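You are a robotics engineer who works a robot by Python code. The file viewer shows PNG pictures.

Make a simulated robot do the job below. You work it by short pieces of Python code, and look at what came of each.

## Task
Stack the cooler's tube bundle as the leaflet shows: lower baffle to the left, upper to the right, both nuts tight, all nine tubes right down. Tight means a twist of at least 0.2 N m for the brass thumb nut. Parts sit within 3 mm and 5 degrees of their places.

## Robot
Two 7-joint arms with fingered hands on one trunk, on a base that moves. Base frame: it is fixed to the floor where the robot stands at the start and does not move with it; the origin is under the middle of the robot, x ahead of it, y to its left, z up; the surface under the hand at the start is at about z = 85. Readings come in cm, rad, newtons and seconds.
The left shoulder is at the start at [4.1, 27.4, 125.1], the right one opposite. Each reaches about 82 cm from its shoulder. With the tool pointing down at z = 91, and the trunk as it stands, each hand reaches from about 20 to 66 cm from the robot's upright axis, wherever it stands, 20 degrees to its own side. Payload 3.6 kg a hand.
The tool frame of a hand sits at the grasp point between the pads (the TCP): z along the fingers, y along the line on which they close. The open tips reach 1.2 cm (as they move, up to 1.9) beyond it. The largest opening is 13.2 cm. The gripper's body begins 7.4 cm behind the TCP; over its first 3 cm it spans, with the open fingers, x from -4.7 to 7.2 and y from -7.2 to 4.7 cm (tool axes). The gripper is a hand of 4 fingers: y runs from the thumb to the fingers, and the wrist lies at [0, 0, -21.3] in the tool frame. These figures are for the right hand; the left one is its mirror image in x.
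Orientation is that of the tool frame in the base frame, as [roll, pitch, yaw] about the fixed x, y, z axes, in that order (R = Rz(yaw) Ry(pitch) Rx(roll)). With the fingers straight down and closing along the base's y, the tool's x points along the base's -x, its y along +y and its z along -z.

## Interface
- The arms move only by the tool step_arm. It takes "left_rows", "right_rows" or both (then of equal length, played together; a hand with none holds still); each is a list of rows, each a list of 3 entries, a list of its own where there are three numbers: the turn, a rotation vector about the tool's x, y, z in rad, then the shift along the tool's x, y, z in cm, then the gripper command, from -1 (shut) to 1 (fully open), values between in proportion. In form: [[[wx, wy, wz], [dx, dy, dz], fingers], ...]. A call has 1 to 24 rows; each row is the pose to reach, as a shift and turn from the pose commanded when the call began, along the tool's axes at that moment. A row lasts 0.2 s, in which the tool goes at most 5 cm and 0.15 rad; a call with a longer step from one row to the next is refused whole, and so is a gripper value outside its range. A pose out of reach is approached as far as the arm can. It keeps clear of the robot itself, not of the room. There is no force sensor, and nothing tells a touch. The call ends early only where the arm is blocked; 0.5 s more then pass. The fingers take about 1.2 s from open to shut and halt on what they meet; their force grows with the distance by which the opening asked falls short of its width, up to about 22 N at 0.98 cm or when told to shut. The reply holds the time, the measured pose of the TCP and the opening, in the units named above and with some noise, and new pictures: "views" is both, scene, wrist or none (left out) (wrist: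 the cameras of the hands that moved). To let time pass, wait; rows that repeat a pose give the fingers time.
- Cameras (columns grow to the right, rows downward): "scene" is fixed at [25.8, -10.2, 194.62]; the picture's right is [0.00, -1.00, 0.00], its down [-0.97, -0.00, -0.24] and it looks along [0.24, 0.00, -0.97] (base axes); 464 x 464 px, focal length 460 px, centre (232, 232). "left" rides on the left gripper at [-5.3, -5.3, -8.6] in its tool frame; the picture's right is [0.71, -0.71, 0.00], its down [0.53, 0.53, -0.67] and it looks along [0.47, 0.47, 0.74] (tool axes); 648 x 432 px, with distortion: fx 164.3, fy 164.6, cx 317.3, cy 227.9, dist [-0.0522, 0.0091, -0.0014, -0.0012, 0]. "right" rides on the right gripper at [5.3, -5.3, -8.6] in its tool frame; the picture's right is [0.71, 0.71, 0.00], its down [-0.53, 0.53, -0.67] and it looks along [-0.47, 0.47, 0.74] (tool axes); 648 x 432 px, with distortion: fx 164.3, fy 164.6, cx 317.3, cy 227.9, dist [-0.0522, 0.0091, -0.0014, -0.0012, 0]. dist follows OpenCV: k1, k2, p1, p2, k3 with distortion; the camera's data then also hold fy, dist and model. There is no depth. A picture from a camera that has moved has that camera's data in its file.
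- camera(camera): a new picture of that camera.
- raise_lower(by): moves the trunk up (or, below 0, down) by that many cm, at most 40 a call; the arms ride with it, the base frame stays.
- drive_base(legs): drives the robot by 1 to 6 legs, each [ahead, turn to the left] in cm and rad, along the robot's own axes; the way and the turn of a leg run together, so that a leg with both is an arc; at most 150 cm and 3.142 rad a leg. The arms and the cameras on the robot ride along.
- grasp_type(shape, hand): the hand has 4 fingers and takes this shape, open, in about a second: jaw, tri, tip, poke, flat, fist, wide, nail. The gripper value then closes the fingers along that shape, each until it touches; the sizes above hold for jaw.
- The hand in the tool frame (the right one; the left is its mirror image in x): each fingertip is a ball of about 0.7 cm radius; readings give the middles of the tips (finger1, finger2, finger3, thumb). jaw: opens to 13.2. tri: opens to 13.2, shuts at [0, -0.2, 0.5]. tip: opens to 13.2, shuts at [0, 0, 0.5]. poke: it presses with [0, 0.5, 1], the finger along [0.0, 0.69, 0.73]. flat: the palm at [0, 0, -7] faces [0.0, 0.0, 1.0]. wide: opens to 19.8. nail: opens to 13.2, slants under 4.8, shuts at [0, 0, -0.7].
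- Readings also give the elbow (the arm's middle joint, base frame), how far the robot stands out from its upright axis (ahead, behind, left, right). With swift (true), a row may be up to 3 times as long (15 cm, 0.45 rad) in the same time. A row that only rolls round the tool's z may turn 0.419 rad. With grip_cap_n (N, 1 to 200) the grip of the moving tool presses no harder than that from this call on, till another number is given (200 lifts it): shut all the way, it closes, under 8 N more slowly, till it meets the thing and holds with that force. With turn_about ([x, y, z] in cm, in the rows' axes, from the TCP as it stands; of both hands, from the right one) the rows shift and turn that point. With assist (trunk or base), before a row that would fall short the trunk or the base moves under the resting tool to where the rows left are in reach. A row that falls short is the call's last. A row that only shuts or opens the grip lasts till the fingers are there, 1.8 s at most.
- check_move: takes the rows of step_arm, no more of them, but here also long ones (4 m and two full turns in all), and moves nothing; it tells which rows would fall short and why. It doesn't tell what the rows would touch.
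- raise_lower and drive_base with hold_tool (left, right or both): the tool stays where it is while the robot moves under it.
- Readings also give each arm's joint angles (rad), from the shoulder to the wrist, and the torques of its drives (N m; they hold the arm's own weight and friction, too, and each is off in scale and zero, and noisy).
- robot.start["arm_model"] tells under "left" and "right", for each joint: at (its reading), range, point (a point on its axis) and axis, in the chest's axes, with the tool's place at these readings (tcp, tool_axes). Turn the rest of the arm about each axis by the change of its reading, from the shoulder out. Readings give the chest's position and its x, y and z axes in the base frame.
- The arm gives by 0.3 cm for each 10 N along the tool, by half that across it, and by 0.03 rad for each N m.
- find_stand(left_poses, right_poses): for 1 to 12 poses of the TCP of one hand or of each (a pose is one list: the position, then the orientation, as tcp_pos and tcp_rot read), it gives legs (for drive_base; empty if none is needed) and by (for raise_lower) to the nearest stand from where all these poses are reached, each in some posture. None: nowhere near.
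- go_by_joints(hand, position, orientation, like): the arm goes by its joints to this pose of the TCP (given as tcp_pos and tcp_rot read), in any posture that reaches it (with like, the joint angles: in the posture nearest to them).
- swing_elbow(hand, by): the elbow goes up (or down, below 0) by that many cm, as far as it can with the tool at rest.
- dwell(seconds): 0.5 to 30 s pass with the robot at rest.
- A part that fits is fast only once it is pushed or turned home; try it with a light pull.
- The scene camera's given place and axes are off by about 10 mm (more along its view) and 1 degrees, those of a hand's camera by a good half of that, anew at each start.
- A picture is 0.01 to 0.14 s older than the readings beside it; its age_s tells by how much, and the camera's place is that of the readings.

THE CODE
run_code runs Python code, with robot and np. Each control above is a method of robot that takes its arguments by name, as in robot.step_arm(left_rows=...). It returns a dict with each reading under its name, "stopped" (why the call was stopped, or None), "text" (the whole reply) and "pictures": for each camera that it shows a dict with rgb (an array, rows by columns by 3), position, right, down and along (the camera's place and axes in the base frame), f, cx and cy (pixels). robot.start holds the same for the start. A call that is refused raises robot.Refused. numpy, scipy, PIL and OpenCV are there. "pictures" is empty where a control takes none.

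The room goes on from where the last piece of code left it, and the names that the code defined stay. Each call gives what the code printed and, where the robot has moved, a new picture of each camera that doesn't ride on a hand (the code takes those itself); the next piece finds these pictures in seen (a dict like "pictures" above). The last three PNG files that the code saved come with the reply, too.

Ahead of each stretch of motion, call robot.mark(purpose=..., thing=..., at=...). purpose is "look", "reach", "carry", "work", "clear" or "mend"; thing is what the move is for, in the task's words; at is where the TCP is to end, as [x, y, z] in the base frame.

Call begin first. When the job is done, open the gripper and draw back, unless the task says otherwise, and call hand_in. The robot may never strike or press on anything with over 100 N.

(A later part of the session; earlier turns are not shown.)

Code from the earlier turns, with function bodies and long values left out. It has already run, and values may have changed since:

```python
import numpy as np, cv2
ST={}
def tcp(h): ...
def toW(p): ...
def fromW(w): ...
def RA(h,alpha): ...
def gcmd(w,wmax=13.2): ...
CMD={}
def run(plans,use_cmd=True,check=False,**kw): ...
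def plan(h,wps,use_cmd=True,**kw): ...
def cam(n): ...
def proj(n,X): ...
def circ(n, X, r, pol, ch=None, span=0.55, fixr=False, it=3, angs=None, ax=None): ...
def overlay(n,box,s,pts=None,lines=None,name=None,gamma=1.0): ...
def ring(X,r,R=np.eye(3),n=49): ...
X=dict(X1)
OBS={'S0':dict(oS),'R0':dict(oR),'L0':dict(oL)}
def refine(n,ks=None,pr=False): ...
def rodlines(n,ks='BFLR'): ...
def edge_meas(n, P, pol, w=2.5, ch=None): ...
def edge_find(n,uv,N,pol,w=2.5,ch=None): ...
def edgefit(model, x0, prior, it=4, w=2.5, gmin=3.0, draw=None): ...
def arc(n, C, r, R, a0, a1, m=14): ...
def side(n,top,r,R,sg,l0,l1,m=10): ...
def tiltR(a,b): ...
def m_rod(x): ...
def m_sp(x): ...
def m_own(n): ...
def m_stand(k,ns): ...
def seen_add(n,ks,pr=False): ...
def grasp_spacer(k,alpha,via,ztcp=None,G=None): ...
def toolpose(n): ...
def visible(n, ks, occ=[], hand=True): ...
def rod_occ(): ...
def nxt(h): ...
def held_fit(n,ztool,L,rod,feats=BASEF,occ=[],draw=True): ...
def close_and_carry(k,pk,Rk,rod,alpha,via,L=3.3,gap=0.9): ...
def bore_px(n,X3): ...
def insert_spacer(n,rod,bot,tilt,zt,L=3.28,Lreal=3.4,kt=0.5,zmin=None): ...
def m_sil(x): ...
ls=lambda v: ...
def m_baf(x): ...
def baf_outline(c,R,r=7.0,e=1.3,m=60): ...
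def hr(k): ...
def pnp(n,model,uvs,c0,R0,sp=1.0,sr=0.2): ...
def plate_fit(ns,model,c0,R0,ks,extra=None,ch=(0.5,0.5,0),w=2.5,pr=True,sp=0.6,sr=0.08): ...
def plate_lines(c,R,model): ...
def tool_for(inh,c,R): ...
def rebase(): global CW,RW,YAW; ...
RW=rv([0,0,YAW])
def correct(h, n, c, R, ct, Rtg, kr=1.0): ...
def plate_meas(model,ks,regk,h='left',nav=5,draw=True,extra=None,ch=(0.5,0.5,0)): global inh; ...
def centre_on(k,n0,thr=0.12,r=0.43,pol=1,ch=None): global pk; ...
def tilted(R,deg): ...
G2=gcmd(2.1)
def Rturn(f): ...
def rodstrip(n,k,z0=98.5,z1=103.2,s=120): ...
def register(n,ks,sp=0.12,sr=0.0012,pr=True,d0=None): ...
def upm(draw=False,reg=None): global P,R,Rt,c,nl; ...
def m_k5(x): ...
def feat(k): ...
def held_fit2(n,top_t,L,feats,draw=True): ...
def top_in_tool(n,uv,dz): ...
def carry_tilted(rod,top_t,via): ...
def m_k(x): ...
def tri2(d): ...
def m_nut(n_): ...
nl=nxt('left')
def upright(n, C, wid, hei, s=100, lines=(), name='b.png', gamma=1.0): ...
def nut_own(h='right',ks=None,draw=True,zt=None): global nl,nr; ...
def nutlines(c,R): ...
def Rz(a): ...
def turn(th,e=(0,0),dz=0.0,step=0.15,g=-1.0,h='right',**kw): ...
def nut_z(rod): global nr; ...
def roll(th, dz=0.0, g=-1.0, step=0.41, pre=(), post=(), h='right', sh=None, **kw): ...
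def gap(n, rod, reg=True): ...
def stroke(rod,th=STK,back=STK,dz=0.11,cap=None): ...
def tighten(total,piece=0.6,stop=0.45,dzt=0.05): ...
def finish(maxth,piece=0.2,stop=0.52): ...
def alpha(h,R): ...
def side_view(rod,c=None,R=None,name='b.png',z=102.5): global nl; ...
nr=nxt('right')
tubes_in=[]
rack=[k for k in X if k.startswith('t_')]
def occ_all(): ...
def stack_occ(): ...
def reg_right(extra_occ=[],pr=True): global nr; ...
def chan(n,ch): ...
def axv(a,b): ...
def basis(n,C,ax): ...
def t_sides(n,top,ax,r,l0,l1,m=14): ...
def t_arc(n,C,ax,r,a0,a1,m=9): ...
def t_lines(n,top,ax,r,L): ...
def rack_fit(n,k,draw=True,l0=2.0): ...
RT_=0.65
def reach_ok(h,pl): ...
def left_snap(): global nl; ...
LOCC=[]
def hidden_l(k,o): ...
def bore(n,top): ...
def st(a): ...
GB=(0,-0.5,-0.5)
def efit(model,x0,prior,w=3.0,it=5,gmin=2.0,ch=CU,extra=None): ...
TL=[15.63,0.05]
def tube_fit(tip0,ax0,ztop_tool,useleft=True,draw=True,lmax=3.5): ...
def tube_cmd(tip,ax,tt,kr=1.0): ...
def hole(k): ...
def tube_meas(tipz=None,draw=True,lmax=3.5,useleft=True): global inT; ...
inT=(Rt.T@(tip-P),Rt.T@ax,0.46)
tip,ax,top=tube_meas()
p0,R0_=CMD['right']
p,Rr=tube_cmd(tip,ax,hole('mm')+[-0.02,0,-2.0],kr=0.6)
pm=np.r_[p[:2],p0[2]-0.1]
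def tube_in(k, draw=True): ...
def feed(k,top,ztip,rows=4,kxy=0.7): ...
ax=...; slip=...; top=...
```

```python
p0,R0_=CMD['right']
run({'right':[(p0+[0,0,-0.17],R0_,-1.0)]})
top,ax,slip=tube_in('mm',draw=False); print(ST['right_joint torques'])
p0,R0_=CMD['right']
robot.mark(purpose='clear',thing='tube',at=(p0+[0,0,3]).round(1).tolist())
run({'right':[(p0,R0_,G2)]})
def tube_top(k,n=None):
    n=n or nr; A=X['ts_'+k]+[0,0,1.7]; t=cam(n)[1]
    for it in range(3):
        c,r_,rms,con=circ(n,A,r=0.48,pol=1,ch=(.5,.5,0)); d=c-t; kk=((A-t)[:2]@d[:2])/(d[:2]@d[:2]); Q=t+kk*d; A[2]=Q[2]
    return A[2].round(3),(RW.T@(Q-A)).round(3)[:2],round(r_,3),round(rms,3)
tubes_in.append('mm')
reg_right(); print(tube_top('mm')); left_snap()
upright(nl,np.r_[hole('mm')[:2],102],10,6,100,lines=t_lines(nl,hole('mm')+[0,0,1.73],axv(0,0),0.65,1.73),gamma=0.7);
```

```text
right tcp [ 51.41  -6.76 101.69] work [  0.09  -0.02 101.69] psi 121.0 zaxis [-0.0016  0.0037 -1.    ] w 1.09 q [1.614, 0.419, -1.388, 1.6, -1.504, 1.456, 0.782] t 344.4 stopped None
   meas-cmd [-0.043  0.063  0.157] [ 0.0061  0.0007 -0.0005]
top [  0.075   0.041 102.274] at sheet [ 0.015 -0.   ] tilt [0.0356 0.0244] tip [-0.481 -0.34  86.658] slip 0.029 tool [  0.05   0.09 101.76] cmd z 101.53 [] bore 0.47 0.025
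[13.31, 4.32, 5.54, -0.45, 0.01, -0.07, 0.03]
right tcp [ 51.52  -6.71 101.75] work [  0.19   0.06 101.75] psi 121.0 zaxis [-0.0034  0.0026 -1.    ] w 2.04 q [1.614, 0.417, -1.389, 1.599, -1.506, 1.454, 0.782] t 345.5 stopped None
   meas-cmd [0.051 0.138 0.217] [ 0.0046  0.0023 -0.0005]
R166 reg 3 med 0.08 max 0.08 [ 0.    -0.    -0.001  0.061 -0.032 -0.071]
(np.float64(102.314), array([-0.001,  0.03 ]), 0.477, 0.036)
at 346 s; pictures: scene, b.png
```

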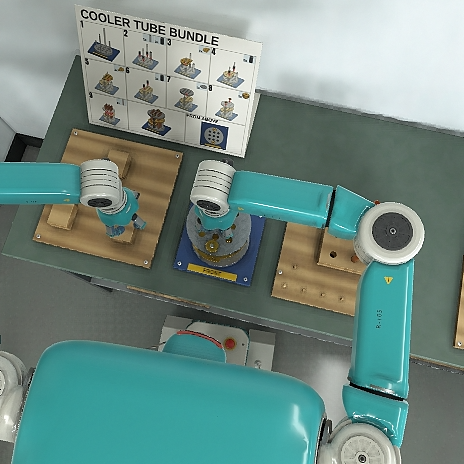

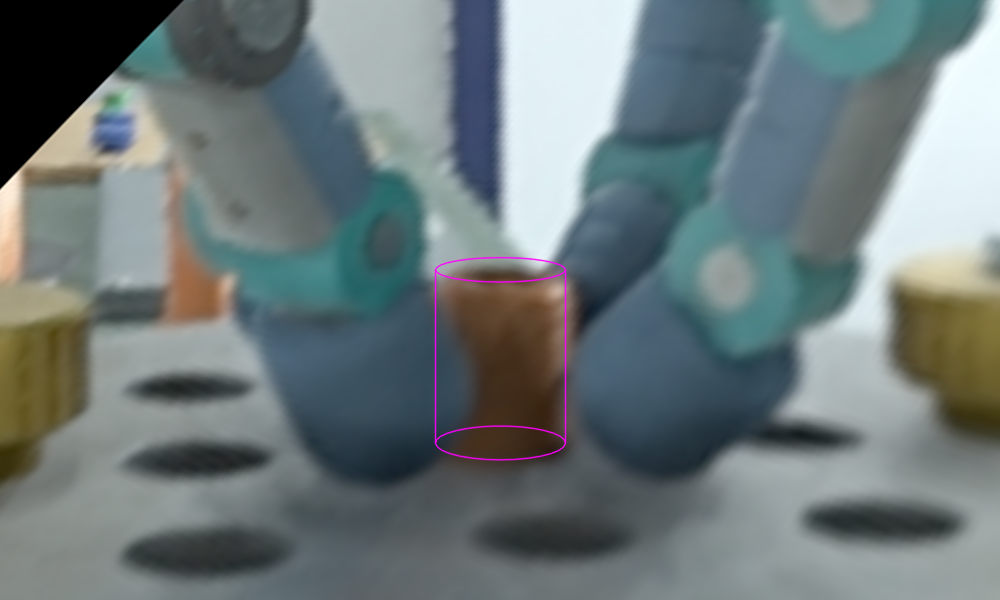

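```python
SEAT=102.29
BIAS=RW@np.array([0.04,-0.17,0])
GO=gcmd(2.1)
def to_rack(k,al):
    p0,R0_=CMD['right']; a0=alpha('right',R0_); T=X[k]; Rk=RA('right',al); Ph=T+[0,0,1.9]+BIAS
    w0=toW(p0); w1=toW(Ph)
    robot.mark(purpose='reach',thing='tube',at=T.round(1).tolist())
    wps=[(np.r_[p0[:2],105.3],R0_,GO),(fromW(np.r_[(w0[:2]+w1[:2])/2,107.0]),RA('right',(a0+al)/2),GO),(Ph+[0,0,2.0],Rk,GO),(Ph,Rk,GO,2)]
    pl=plan('right',wps,vmax=3.8)
    if not reach_ok('right',pl): return False
    run({'right':pl}); return True
def rack_meas(k,draw=True):
    reg_right(pr=False); P,Rt=toolpose(nr)
    c,r_,rms,con=circ(nr,X[k],r=0.48,pol=1,ch=(.5,.5,0))
    print(k,'nreg',len(OBS[nr]),'top',toW(c).round(3),'r %.2f rms %.3f'%(r_,rms),'top-tool',(RW.T@(c-P)).round(3),'toolz',(RW.T@Rt[:,2]).round(4),ST['right_fingertips'])
    if draw: overlay(nr,(270,140,375,260),6,lines=t_lines(nr,c,axv(0,0),0.65,12.7),name='a.png')
    ok=np.linalg.norm(c-X[k])<0.3 and rms<0.08
    return (c if ok else None),P,Rt
def grip_tube(k,c,P,depth=0.2):
    global inT
    p0,R0_=CMD['right']; c=0.5*(c+X[k]); pg=p0+(c-[0,0,depth]-P)
    run({'right':[(p0+(pg-p0)*0.6,R0_,GO),(pg,R0_,GO),(pg,R0_,-1.0),(pg,R0_,-1.0)]},grip_cap_n=6)
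    reg_right(pr=False); P,Rt=toolpose(nr)
    c,r_,rms,con=circ(nr,X[k],r=0.48,pol=1,ch=(.5,.5,0))
    # depth from the bore's ray, with the tube taken on the hand's axis
    t=cam(nr)[1]; d=Rt.T@(c-t); o=Rt.T@(t-P); s=-(o[:2]@d[:2])/(d[:2]@d[:2]); dep=-(o+s*d)[2]
    print('   gripped: depth by height %.2f, by ray %.2f'%(102.04-P[2],dep),'w',ST['right_gripper_width'],ST['right_fingertips'],'r %.2f rms %.3f'%(r_,rms))
    dep=0.5*(dep+102.04-P[2]); inT=(np.array([0,0,TL[0]-dep]),np.array([0,0,-1.]),dep); return dep
def to_hole(k,hk,al,ztip=101.35):
    p0,R0_=CMD['right']; Rk=RA('right',al); H=hole(hk); w0=toW(p0); w1=toW(H); L=inT[0][2]
    zh=ztip+L-0.15; zc=103.5+L
    Ph=np.r_[(H+BIAS)[:2],zh]
    def at(v,z): 
        f=(v-w0[1])/(w1[1]-w0[1]); return fromW(np.array([w0[0]+f*(w1[0]-w0[0]),v,z]))
    robot.mark(purpose='carry',thing='tube',at=np.r_[H[:2],102.1].round(1).tolist())
    wps=[(p0+[0,0,1.0],R0_,-1.0),(p0+[0,0,7.0],R0_,-1.0),(at(min(w0[1]+9,-20),zc-1.5),Rk,-1.0),(at(-11,zc+0.3),Rk,-1.0),(np.r_[Ph[:2],zc],Rk,-1.0),(Ph,Rk,-1.0,3)]
    pl=plan('right',wps,vmax=3.5)
    for p,R,g in pl:
        w=toW(p); zt=w[2]-L
        if w[1]>-9.5 and zt<102.75 and np.linalg.norm(w[:2]-w1[:2])>0.6: print('low row',w.round(2),zt); return False
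    if not reach_ok('right',pl): return False
    rack.remove(k); run({'right':pl}); return True
if to_rack('t_ml',-38.7):
    c,P,Rt=rack_meas('t_ml')
```

```text
right tcp [ 51.58 -34.69 104.02] work [  6.98 -27.08 104.02] psi 82.4 zaxis [ 0.0001  0.005  -1.    ] w 2.04 q [1.442, 1.15, -1.354, 1.827, -1.459, 1.45, 0.934] t 348.2 stopped None
   meas-cmd [-0.029  0.067  0.08 ] [ 0.0049  0.0011 -0.    ]
t_ml nreg 3 top [  6.967 -26.955 102.04 ] r 0.50 rms 0.023 top-tool [-0.102 -0.072 -2.041] toolz [-0.0013  0.005  -1.    ] [[1.68, -0.05, 0.48], [0.0, 1.7, 0.53], [-1.73, -0.02, 0.43], [0.04, -1.73, 0.55]]
at 348 s; pictures: scene, a.png
```

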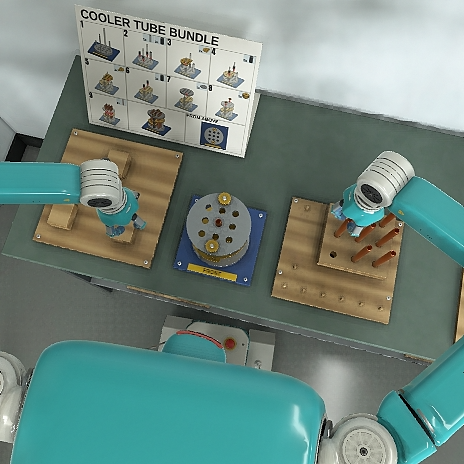

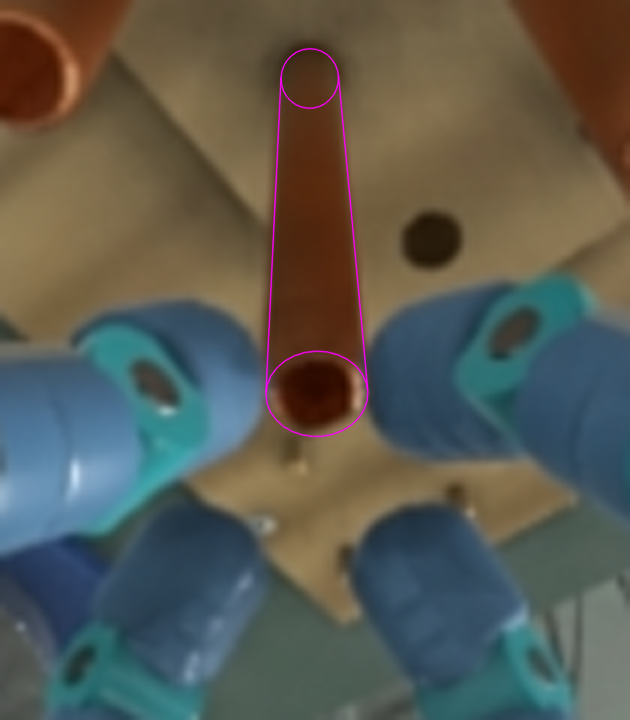

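```python
dep=grip_tube('t_ml',c,P)
if 0.0<dep<0.5 and to_hole('t_ml','br',-38.7):
    tip,ax,top=tube_meas(lmax=2.5)
```

```text
right tcp [ 51.37 -34.76 101.68] work [  6.79 -27.2  101.68] psi 82.4 zaxis [ 0.002   0.0028 -1.    ] w 1.11 q [1.401, 1.141, -1.37, 1.836, -1.501, 1.412, 0.941] t 350.1 stopped None
   meas-cmd [-0.115  0.033 -0.019] [ 0.0032 -0.0013 -0.    ]
   gripped: depth by height 0.33, by ray 0.46 w 1.11 [[1.17, -0.01, 0.53], [0.01, 1.18, 0.55], [-1.08, -0.01, 0.47], [0.01, -1.12, 0.48]] r 0.50 rms 0.119
right tcp [ 53.56 -10.33 116.51] work [  3.04  -2.96 116.51] psi 82.4 zaxis [ 0.0022  0.0047 -1.    ] w 1.11 q [1.852, 0.567, -1.293, 1.491, -1.246, 1.634, 1.292] t 353.4 stopped None
   meas-cmd [-0.017  0.207  0.075] [ 0.0051 -0.001  -0.    ]
tip [  3.176  -2.928 101.276] tilt [-0.015   0.0003] top [  2.941  -2.923 116.917] r [0.635 0.665] L 15.643 sd [0.006 0.018 0.009 0.002 0.002] [(16, 0.37), (21, 0.36), (12, 0.18), (12, 0.16), (7, 0.11)] bore 0.47 0.019
   tool [  3.028  -2.921 116.542] top in tool [-0.01   0.086 -0.375] axis in tool [-0.0053  0.0125 -0.9999]
at 353 s; pictures: scene, a.png, b.png
```

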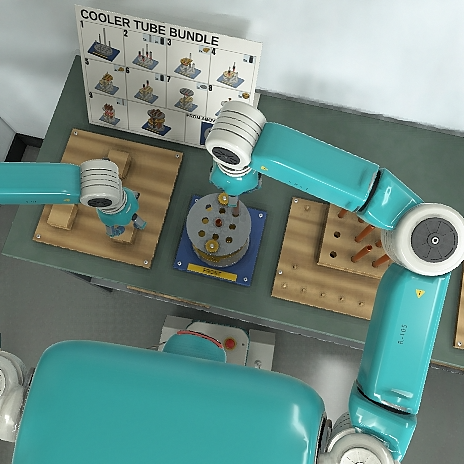

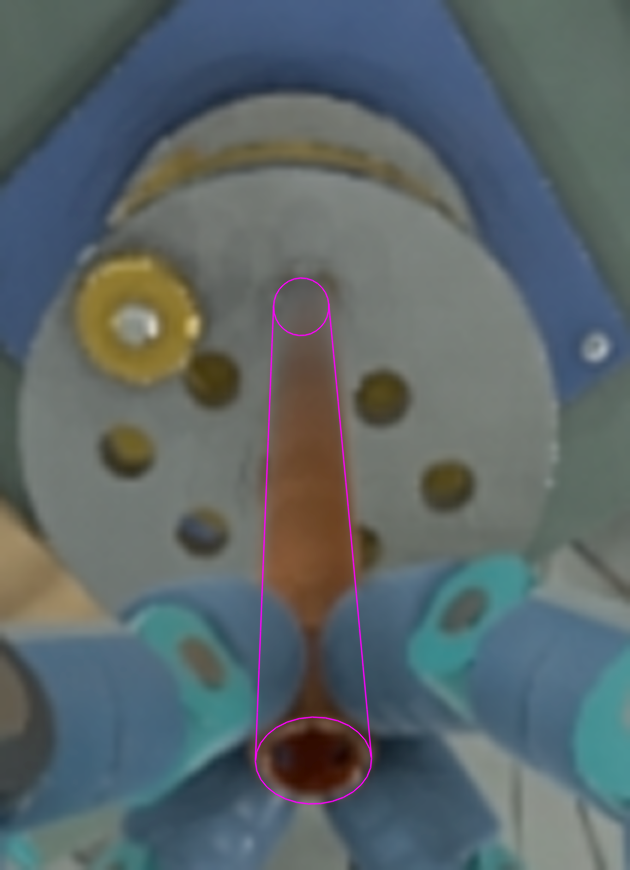

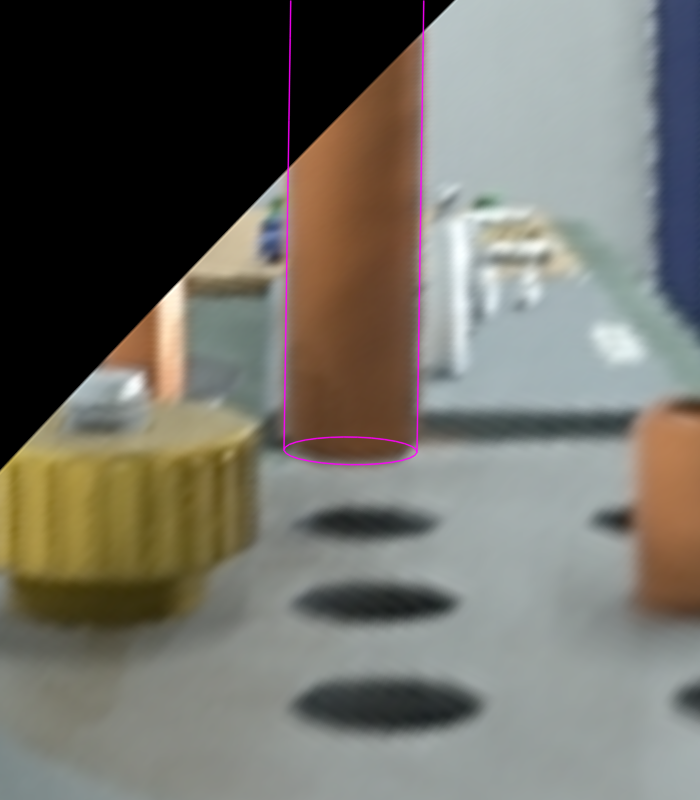

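```python
def align(hk,tip,ax,dz,kr=0.7,ks=0.85):
    H=hole(hk); tt=np.r_[tip[:2]+(H-tip)[:2]*ks,100.58+dz]
    p,Rr=tube_cmd(tip,ax,tt,kr=kr); run({'right':[(p,Rr,-1.0)]*2})
def enter(hk,tip,ax,kr=0.5,ks=0.7):
    H=hole(hk); tt=np.r_[tip[:2]+(H-tip)[:2]*ks,98.6]
    p0,R0_=CMD['right']; p,Rr=tube_cmd(tip,ax,tt,kr=kr)
    zs=[p0[2]-0.15,p0[2]-0.5,p0[2]-1.0,p0[2]-1.7,p[2]]
    run({'right':[(np.r_[p[:2],z],Rr,-1.0) for z in zs]})
    return tube_in(hk)
align('br',tip,ax,0.45)
tip,ax,top=tube_meas(lmax=2.8)
```

```text
right tcp [ 53.5  -10.56 116.28] work [  3.04  -3.2  116.28] psi 82.4 zaxis [-0.0079  0.0061 -1.    ] w 1.11 q [1.847, 0.567, -1.295, 1.491, -1.241, 1.635, 1.29] t 353.9 stopped None
   meas-cmd [-0.043  0.034  0.09 ] [ 0.0038 -0.0014 -0.    ]
tip [  3.039  -3.056 101.025] tilt [-0.008   0.0003] top [  2.913  -3.051 116.705] r [0.608 0.663] L 15.681 sd [0.007 0.019 0.01  0.003 0.003] [(18, 0.54), (22, 0.53), (12, 0.15), (12, 0.17), (7, 0.16)] bore 0.48 0.020
   tool [  3.007  -3.045 116.338] top in tool [-0.006  0.097 -0.366] axis in tool [-0.0042  0.0175 -0.9998]
at 354 s; pictures: scene, a.png, b.png
```

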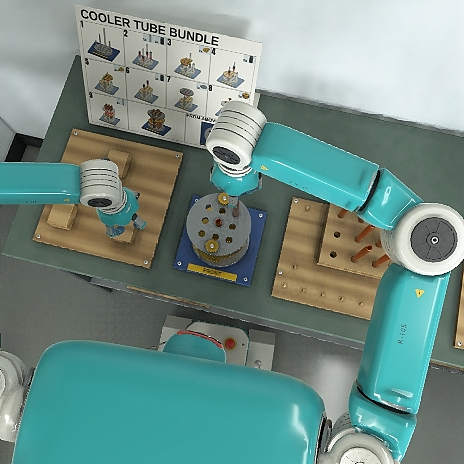

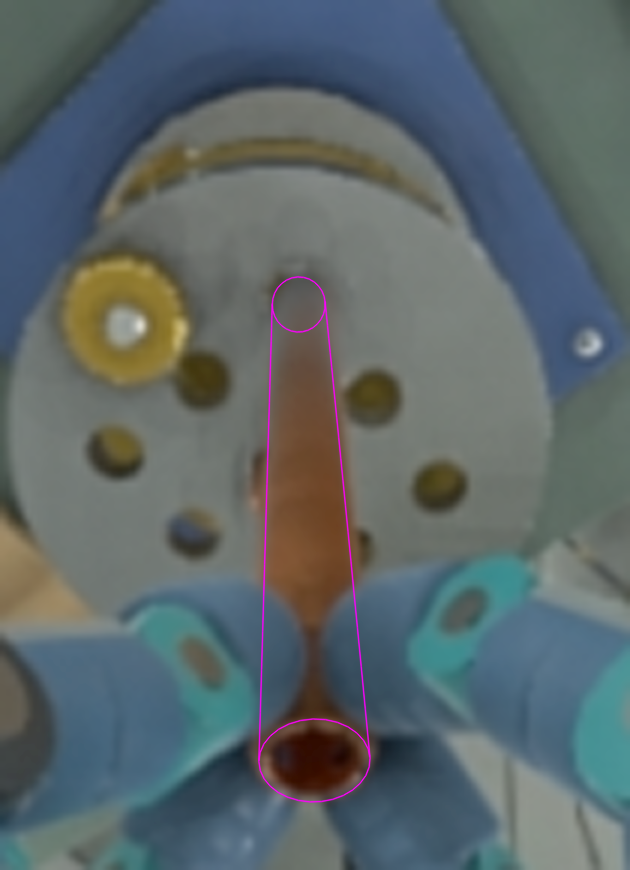

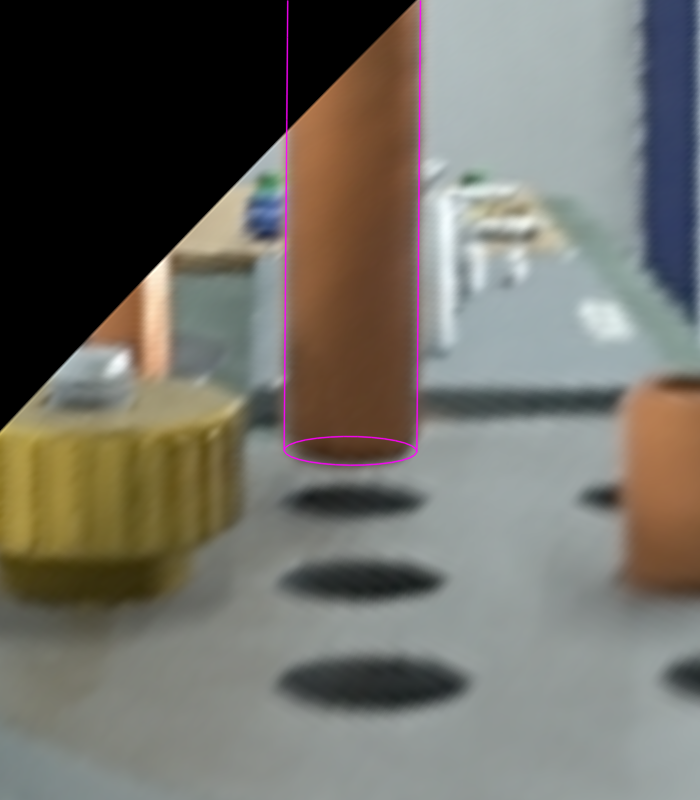

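```python
top,ax,slip=enter('br',tip,ax,ks=1.0); print(ST['right_joint torques'])
```

```text
right tcp [ 53.44 -10.39 113.77] work [  2.94  -3.05 113.77] psi 82.4 zaxis [-0.0172  0.0043 -0.9998] w 1.11 q [1.81, 0.557, -1.316, 1.508, -1.267, 1.602, 1.295] t 355.3 stopped None
   meas-cmd [-0.179  0.131  0.005] [-0.0003  0.0032 -0.    ]
top [  2.948  -3.06  114.227] at sheet [ 2.964 -2.994] tilt [-0.0012 -0.0048] tip [ 2.966 -2.984 98.597] slip 0.029 tool [  3.02  -3.03 113.83] cmd z 113.77 [(11, 0.29), (14, 0.36), (12, 0.13), (9, 0.19)] bore 0.49 0.016
[13.79, 4.51, 5.46, -1.19, -0.02, -0.08, 0.04]
at 356 s; pictures: scene, b.png
```

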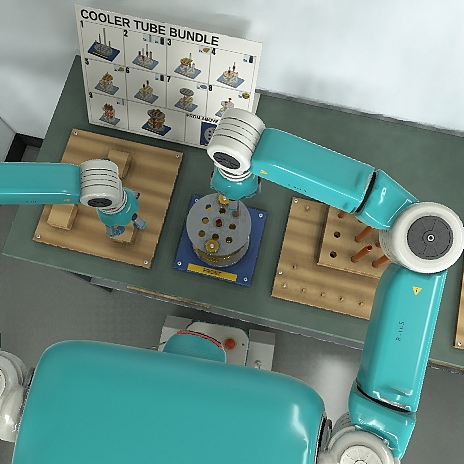

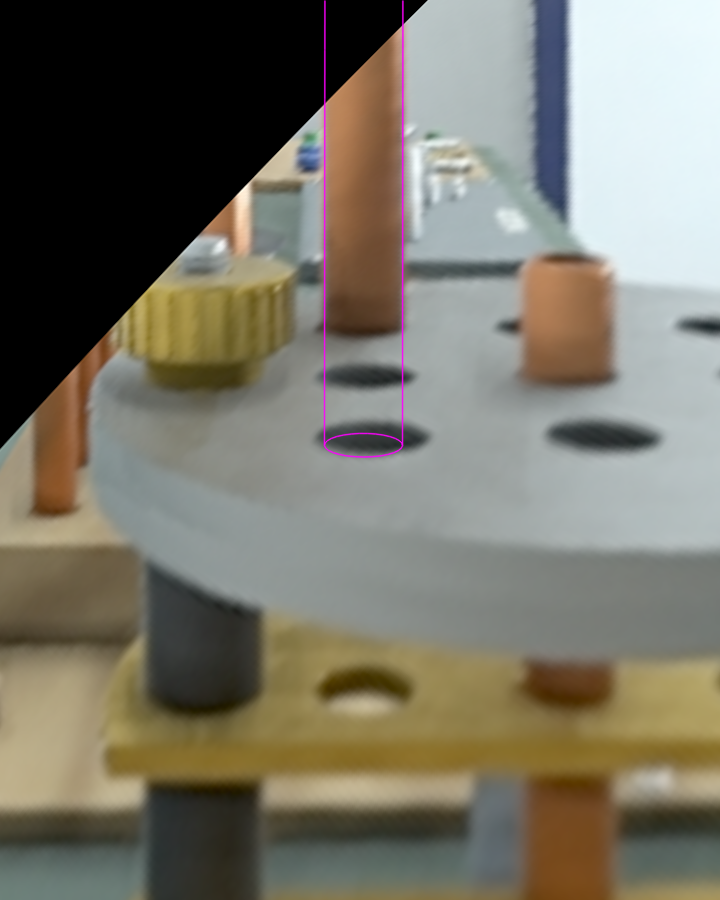

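```python
def down(hk,top,stages):
    for zt in stages:
        n=max(2,int(np.ceil((top[2]-TL[0]-zt)/1.1)))
        top,ax,slip=feed(hk,top,zt,rows=n)
        if slip>0.2 or top[2]-TL[0]>zt+0.3: print('STUCK',hk,zt); return top,False
    return top,True
def seat_release(hk,top,press=True,opening=2.0):
    p0,R0_=CMD['right']
    if press:
        p=p0+[0,0,SEAT-0.08-top[2]]
        run({'right':[((p0+p)/2,R0_,-1.0),(p,R0_,-1.0)]}); top,ax,slip=tube_in(hk,draw=False); p0=p
        if top[2]>SEAT+0.15: print('not down',top[2]); return False
    robot.mark(purpose='clear',thing='tube',at=np.r_[p0[:2],105.3].round(1).tolist())
    run({'right':[(p0,R0_,gcmd(opening))]})
    tubes_in.append(hk); reg_right(pr=False); z=tube_top(hk); print(hk,'released, top',z); left_snap()
    upright(nl,np.r_[hole(hk)[:2],102],10,6,80,lines=t_lines(nl,np.r_[hole(hk)[:2],SEAT],axv(0,0),0.65,1.71),gamma=0.7)
    return abs(z[0]-SEAT)<0.18
top,ok=down('br',top,(94.8,87.3))
if ok: ok=seat_release('br',top)
if ok and to_rack('t_bl',38.7): c,P,Rt=rack_meas('t_bl')
```

```text
right tcp [ 53.54 -10.41 110.23] work [  3.04  -3.05 110.23] psi 82.4 zaxis [-0.0172  0.0043 -0.9998] w 1.07 q [1.754, 0.545, -1.353, 1.541, -1.319, 1.543, 1.312] t 357.1 stopped None
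   meas-cmd [-0.132  0.083  0.262] [-0.0003  0.0032 -0.    ]
top [  3.004  -3.015 110.519] at sheet [ 2.998 -2.897] tilt [ 0.0006 -0.0118] tip [ 2.995 -2.83  94.89 ] slip -0.005 tool [  3.08  -3.   110.16] cmd z 109.97 [(14, 0.09), (14, 0.29), (12, 0.15), (9, 0.16)] bore 0.48 0.013
right tcp [ 53.58 -10.56 102.51] work [  3.11  -3.18 102.51] psi 82.4 zaxis [-0.0172  0.0043 -0.9998] w 1.07 q [1.642, 0.51, -1.433, 1.569, -1.433, 1.429, 1.333] t 360.3 stopped None
   meas-cmd [-0.072 -0.074  0.13 ] [-0.0003  0.0032 -0.    ]
top [  3.037  -3.134 102.885] at sheet [ 3.015 -3.   ] tilt [ 0.0096 -0.0578] tip [ 2.887 -2.23  87.282] slip -0.025 tool [  3.13  -3.12 102.54] cmd z 102.38 [] bore 0.48 0.058
right tcp [ 53.62 -10.58 101.85] work [  3.16  -3.19 101.85] psi 82.4 zaxis [-0.0172  0.0043 -0.9998] w 1.13 q [1.634, 0.504, -1.44, 1.566, -1.443, 1.421, 1.335] t 361.2 stopped None
   meas-cmd [-0.028 -0.083  0.145] [-0.0003  0.0032 -0.    ]
top [  3.05   -3.075 102.239] at sheet [ 3.015 -3.   ] tilt [ 0.0212 -0.045 ] tip [ 2.719 -2.371 86.628] slip -0.001 tool [  3.14  -3.07 101.87] cmd z 101.71 [] bore 0.48 0.057
right tcp [ 53.61 -10.57 101.88] work [  3.14  -3.18 101.88] psi 82.4 zaxis [-0.0172  0.0043 -0.9998] w 2.06 q [1.634, 0.504, -1.438, 1.566, -1.443, 1.421, 1.335] t 362.4 stopped None
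   meas-cmd [-0.04  -0.076  0.175] [-0.0003  0.0032 -0.    ]
br released, top (np.float64(102.216), array([-0.04 , -0.055]), 0.487, 0.014)
right tcp [ 56.32 -35.95 103.82] work [ 11.88 -27.17 103.82] psi 159.9 zaxis [ 0.0025  0.004  -1.    ] w 2.2 q [1.447, 1.052, -1.335, 1.59, -1.461, 1.489, -0.559] t 365.8 stopped None
   meas-cmd [-0.125 -0.015 -0.12 ] [ 0.0045 -0.0015  0.0031]
t_bl nreg 3 top [ 11.95  -26.998 102.04 ] r 0.48 rms 0.037 top-tool [ 0.01   0.038 -1.979] toolz [ 0.0024  0.006  -1.    ] [[1.73, 0.0, 0.61], [-0.03, 1.71, 0.46], [-1.66, 0.0, 0.51], [0.01, -1.71, 0.56]]
at 366 s; pictures: scene, b.png, a.png
```

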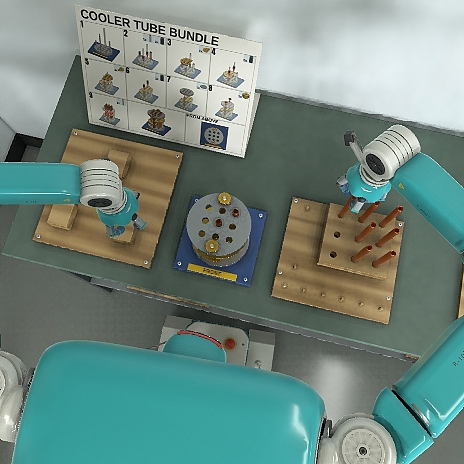

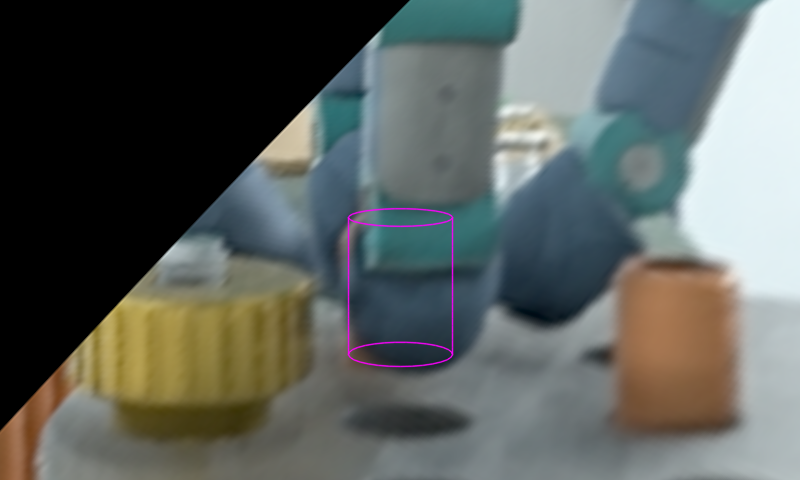

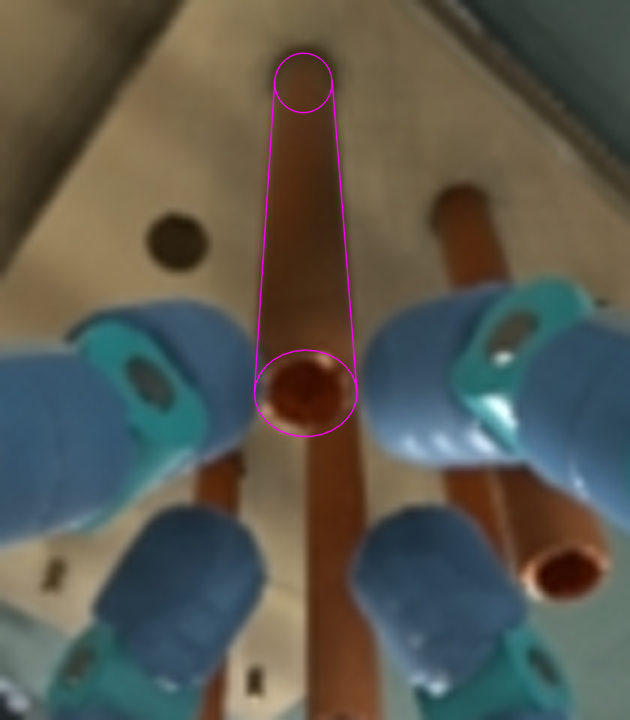

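```python
def line_up(hk,lmax=3.0):
    tip,ax,top=tube_meas(lmax=lmax)
    for dz in (0.5,0.35):
        off=np.linalg.norm((tip-hole(hk))[:2]); tl=np.linalg.norm(ax[:2])
        if off<(0.08 if dz==0.5 else 0.12) and tl<0.012: break
        align(hk,tip,ax,dz); tip,ax,top=tube_meas(lmax=lmax)
    off=np.linalg.norm((tip-hole(hk))[:2]); print('offset %.3f'%off)
    return tip,ax,off<0.14
dep=grip_tube('t_bl',c,P,depth=0.15)
if 0.0<dep<0.55 and to_hole('t_bl','fr',38.7):
    tip,ax,ok=line_up('fr')
```

```text
right tcp [ 56.41 -35.81 101.73] work [ 11.94 -27.01 101.73] psi 159.9 zaxis [ 0.0025  0.004  -1.    ] w 1.06 q [1.412, 1.038, -1.347, 1.59, -1.491, 1.452, -0.553] t 367.8 stopped None
   meas-cmd [-0.092  0.095 -0.081] [ 0.0045 -0.0015  0.0031]
   gripped: depth by height 0.24, by ray 0.28 w 1.06 [[1.1, 0.02, 0.53], [0.0, 1.13, 0.45], [-1.21, 0.0, 0.57], [0.02, -1.21, 0.51]] r 0.48 rms 0.069
right tcp [ 47.63  -9.   116.56] work [ -3.04  -3.1  116.56] psi 159.9 zaxis [ 0.0025  0.004  -1.    ] w 1.21 q [1.859, 0.606, -1.253, 1.73, -1.216, 1.604, 0.145] t 371.3 stopped None
   meas-cmd [-0.092  0.07  -0.011] [ 0.0045 -0.0015  0.0031]
tip [ -3.051  -2.499 101.3  ] tilt [-0.0054 -0.0275] top [ -3.135  -2.928 116.922] r [0.651 0.636] L 15.629 sd [0.011 0.022 0.011 0.002 0.003] [(22, 0.14), (19, 0.26), (12, 0.07), (12, 0.12), (7, 0.08)] bore 0.47 0.018
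   tool [ -3.119  -2.927 116.634] top in tool [-0.016  0.002 -0.288] axis in tool [-0.0003  0.0231 -0.9997]
right tcp [ 47.73  -9.12 116.51] work [ -2.91  -3.19 116.51] psi 159.9 zaxis [-0.0062 -0.0111 -0.9999] w 1.21 q [1.862, 0.595, -1.262, 1.714, -1.211, 1.62, 0.138] t 371.8 stopped None
   meas-cmd [-0.08   0.109  0.153] [ 0.0069 -0.0004  0.0031]
tip [ -2.971  -2.818 101.188] tilt [-0.0019 -0.0141] top [ -3.002  -3.039 116.819] r [0.652 0.632] L 15.633 sd [0.01  0.021 0.011 0.002 0.003] [(22, 0.16), (22, 0.26), (12, 0.08), (12, 0.12), (7, 0.07)] bore 0.47 0.024
   tool [ -2.987  -3.049 116.523] top in tool [-0.016 -0.004 -0.296] axis in tool [-0.003   0.029  -0.9996]
right tcp [ 47.72  -9.05 116.18] work [ -2.94  -3.13 116.18] psi 159.9 zaxis [-0.0072 -0.0225 -0.9997] w 1.21 q [1.861, 0.588, -1.269, 1.71, -1.216, 1.62, 0.14] t 372.4 stopped None
   meas-cmd [-0.116  0.177  0.08 ] [ 0.0055 -0.0035  0.0031]
tip [ -2.988  -2.906 100.769] tilt [-0.0027 -0.0059] top [ -3.03   -2.999 116.419] r [0.657 0.627] L 15.650 sd [0.011 0.02  0.016 0.003 0.003] [(22, 0.15), (22, 0.21), (12, 0.09), (12, 0.15), (7, 0.23)] bore 0.47 0.023
   tool [ -2.99   -2.988 116.165] top in tool [-0.038  0.022 -0.253] axis in tool [-0.0007  0.0302 -0.9995]
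offset 0.094
at 372 s; pictures: scene, a.png, b.png
```

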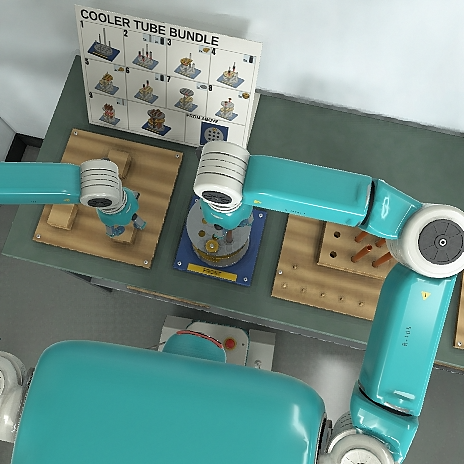

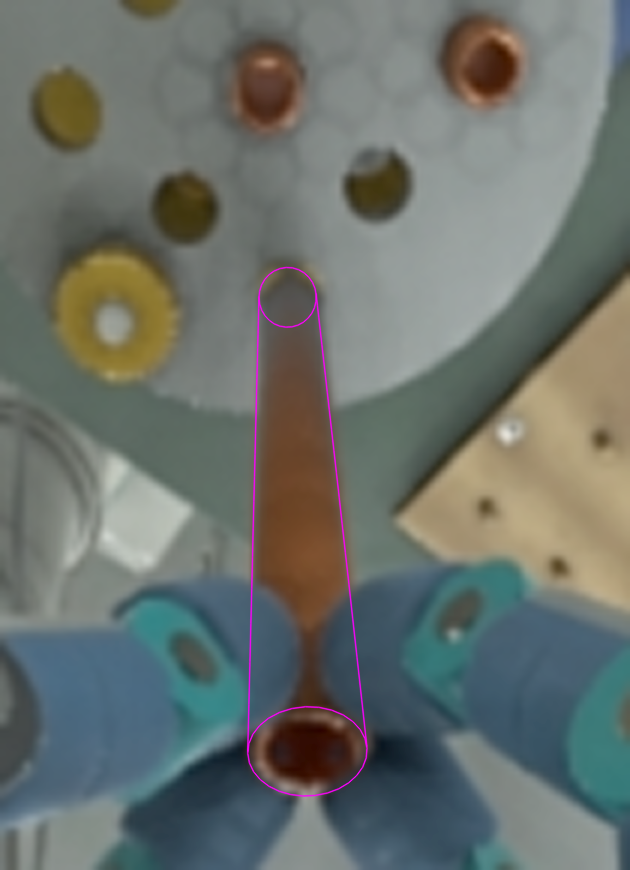

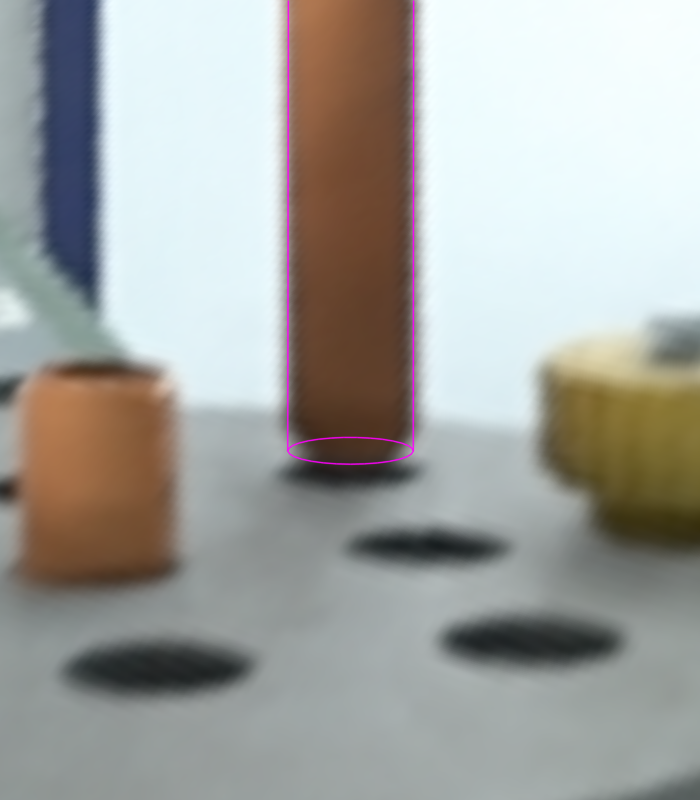

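```python
def insert(hk,tip,ax,stages,press=True,opening=2.0):
    top,ax,slip=enter(hk,tip,ax,ks=0.8)
    if slip>0.2 or top[2]-TL[0]>99.0: print('STUCK at sheet'); return False
    top,ok=down(hk,top,stages)
    return ok and seat_release(hk,top,press,opening)
ok=insert('fr',tip,ax,(94.8,87.3))
if ok and to_rack('t_fm',38.7): c,P,Rt=rack_meas('t_fm')
```

```text
right tcp [ 47.8   -9.18 114.49] work [ -2.83  -3.23 114.49] psi 159.8 zaxis [-0.0126 -0.0226 -0.9997] w 1.31 q [1.834, 0.583, -1.286, 1.728, -1.243, 1.599, 0.147] t 373.9 stopped None
   meas-cmd [-0.03   0.1    0.559] [0.0071 0.0003 0.0011]
top [ -3.063  -3.043 115.063] at sheet [-3.152 -3.255] tilt [0.0061 0.0146] tip [-3.159 -3.271 99.435] slip 0.273 tool [ -3.01  -3.07 114.54] cmd z 113.93 [(14, 0.27), (14, 0.16), (12, 0.09), (12, 0.2)] bore 0.45 0.132
STUCK at sheet
at 374 s; pictures: scene, b.png
```

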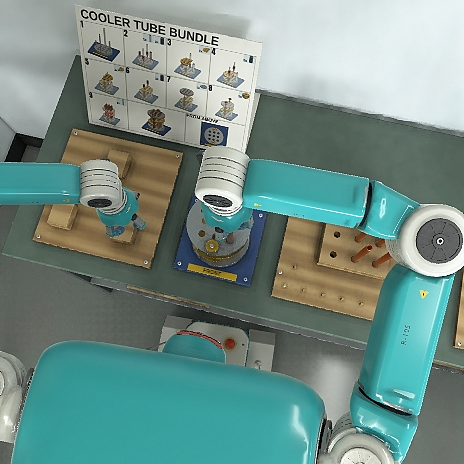

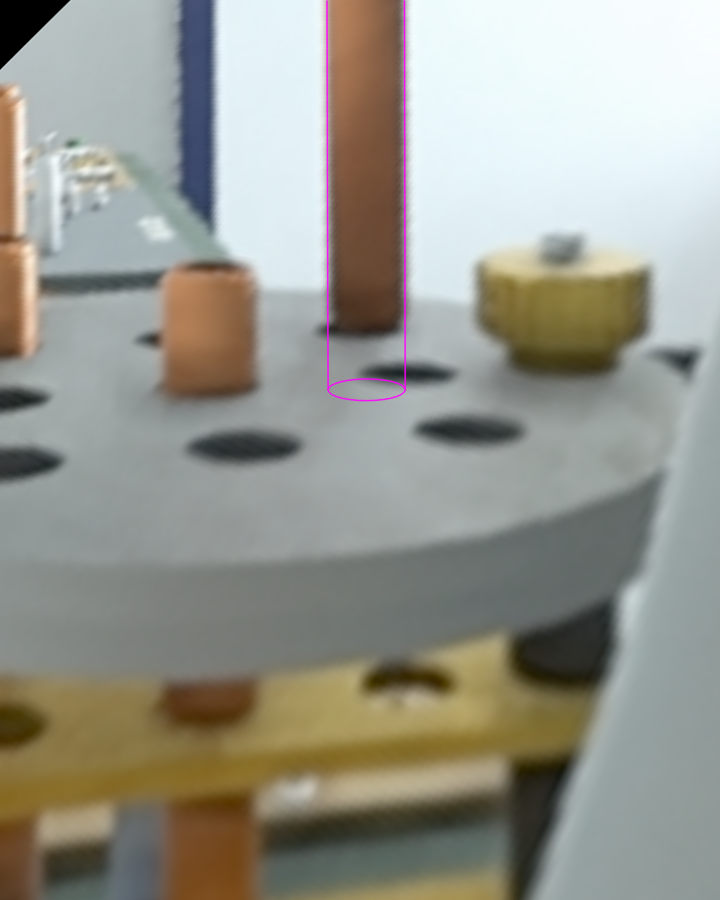

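```python
P,Rt=toolpose(nr); dep=100.58+TL[0]-P[2]; print(dep, ST['right_joint torques'], ST['right_fingertips'])
inT=(np.array([0,0,TL[0]-dep]),np.array([0,0.01,-1.]),dep)
tip,ax,top=tube_meas(lmax=3.5)
overlay(nr,(280,120,360,260),7,lines=t_lines(nr,top,ax,0.65,TL[0])+[ring(X['ts_fr'],0.74,RW)],name='a.png',gamma=0.8)
```

```text
1.6730604582279085 [8.68, 2.6, 2.69, -1.06, -0.06, -0.06, -0.03] [[1.1, 0.02, 0.53], [0.0, 1.13, 0.45], [-1.09, -0.02, 0.54], [0.0, -1.14, 0.45]]
tip [ -3.156  -3.223 100.55 ] tilt [0.0066 0.0078] top [ -3.054  -3.1   116.192] r [0.656 0.628] L 15.642 sd [0.012 0.021 0.015 0.003 0.003] [(21, 0.16), (21, 0.21), (12, 0.08), (12, 0.17), (7, 0.08)] bore 0.51 0.015
   tool [ -3.013  -3.072 114.54 ] top in tool [-0.041  0.078 -1.65 ] axis in tool [ 0.0036  0.0187 -0.9998]
at 374 s; pictures: b.png, a.png
```

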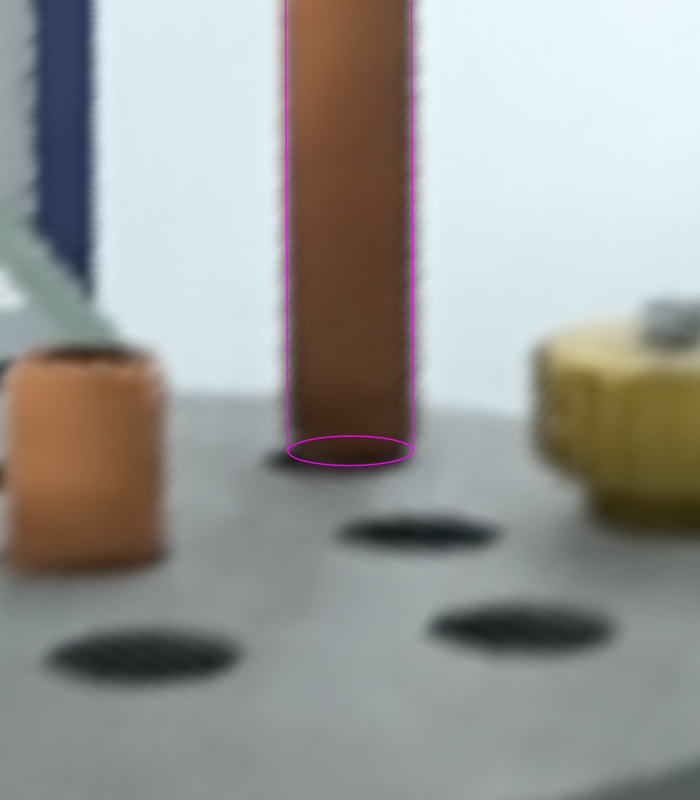

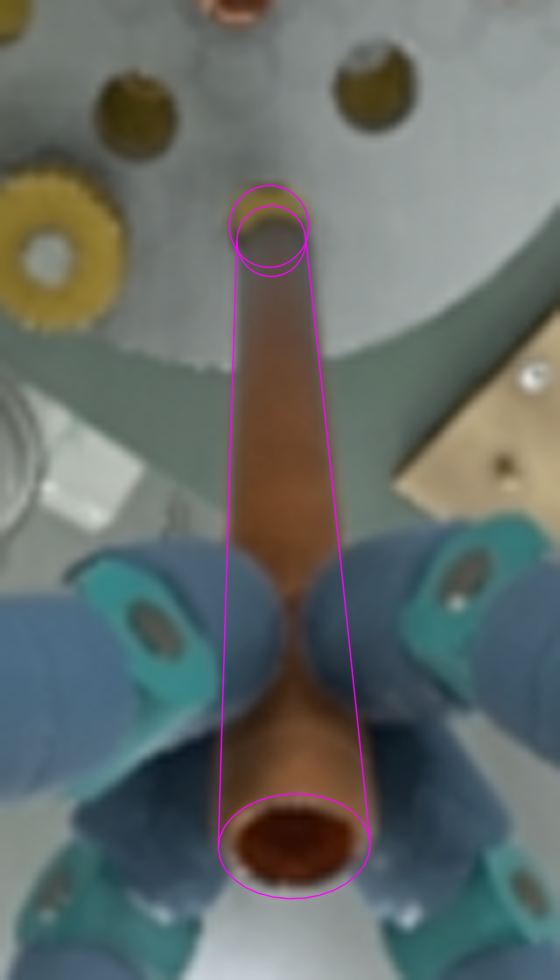

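```python
robot.mark(purpose='mend',thing='tube',at=np.r_[hole('fr')[:2],114.9].round(1).tolist())
p0,R0_=CMD['right']; d=(hole('fr')-tip)*[1,1,0]*0.85
run({'right':[(p0+[0,0,0.7],R0_,-1.0),(p0+d+[0,0,0.9],R0_,-1.0),(p0+d+[0,0,0.9],R0_,-1.0)]})
tip,ax,top=tube_meas(lmax=3.5); print(ST['right_joint torques'])
overlay(nr,(280,120,360,260),7,lines=t_lines(nr,top,ax,0.65,TL[0])+[ring(X['ts_fr'],0.74,RW)],name='a.png',gamma=0.8)
```

```text
right tcp [ 47.78  -9.08 114.93] work [ -2.87  -3.14 114.93] psi 159.9 zaxis [-0.0149 -0.0261 -0.9995] w 1.21 q [1.841, 0.578, -1.283, 1.71, -1.234, 1.611, 0.14] t 374.7 stopped None
   meas-cmd [-0.219  0.003  0.099] [0.0032 0.0018 0.0021]
tip [ -3.013  -3.196 100.857] tilt [0.0123 0.015 ] top [ -2.821  -2.961 116.497] r [0.656 0.628] L 15.644 sd [0.011 0.02  0.015 0.003 0.003] [(21, 0.25), (21, 0.22), (12, 0.07), (12, 0.13), (7, 0.16)] bore 0.48 0.012
   tool [ -2.818  -2.969 114.943] top in tool [-0.012  0.041 -1.554] axis in tool [ 0.005   0.0152 -0.9999]
[12.97, 4.27, 5.83, -1.57, -0.01, -0.05, 0.03]
at 375 s; pictures: scene, b.png, a.png
```

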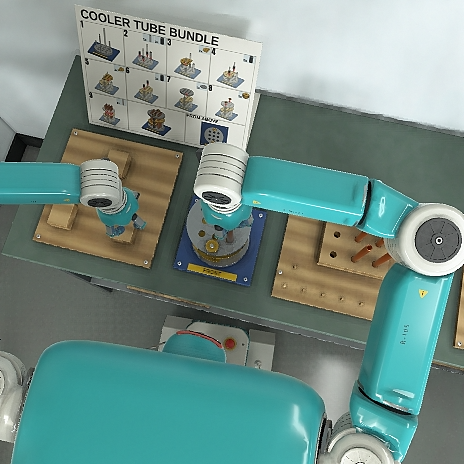

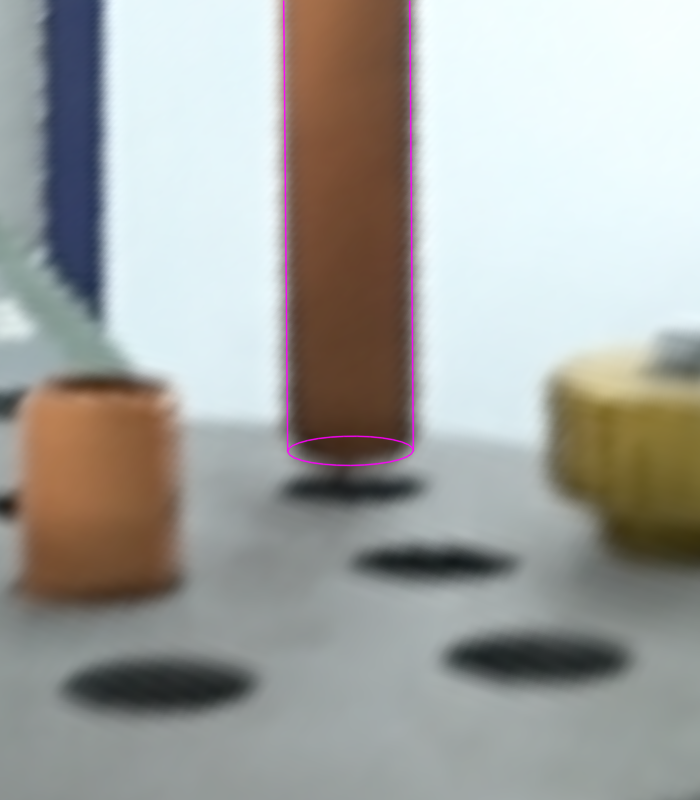

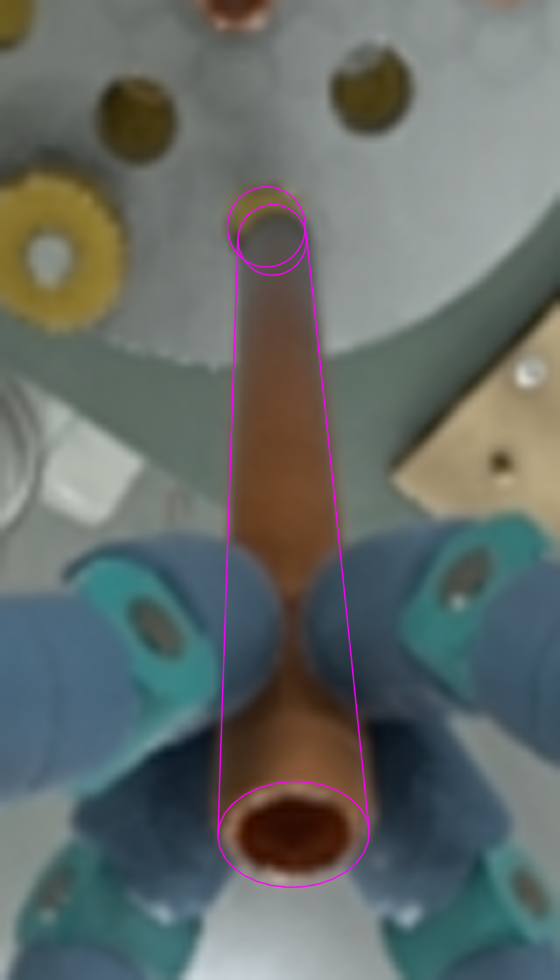

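```python
align('fr',tip,ax,0.3,kr=0.8,ks=0.9)
tip,ax,top=tube_meas(lmax=3.5)
overlay(nr,(280,120,360,260),7,lines=t_lines(nr,top,ax,0.65,TL[0])+[ring(X['ts_fr'],0.74,RW)],name='a.png',gamma=0.8)
```

```text
right tcp [ 47.79  -9.02 115.08] work [ -2.88  -3.08 115.08] psi 159.8 zaxis [ 0.0005 -0.0189 -0.9998] w 1.21 q [1.843, 0.588, -1.278, 1.731, -1.244, 1.597, 0.15] t 375.2 stopped None
   meas-cmd [-0.111  0.056  0.222] [ 0.0018 -0.0016  0.0002]
tip [ -2.878  -3.081 100.99 ] tilt [-0.0023  0.0027] top [ -2.914  -3.038 116.615] r [0.654 0.638] L 15.625 sd [0.011 0.02  0.013 0.003 0.003] [(20, 0.22), (21, 0.23), (12, 0.07), (12, 0.11), (7, 0.18)] bore 0.49 0.007
   tool [ -2.889  -3.03  115.066] top in tool [-0.011  0.034 -1.548] axis in tool [ 0.0055  0.0124 -0.9999]
at 375 s; pictures: scene, b.png, a.png
```

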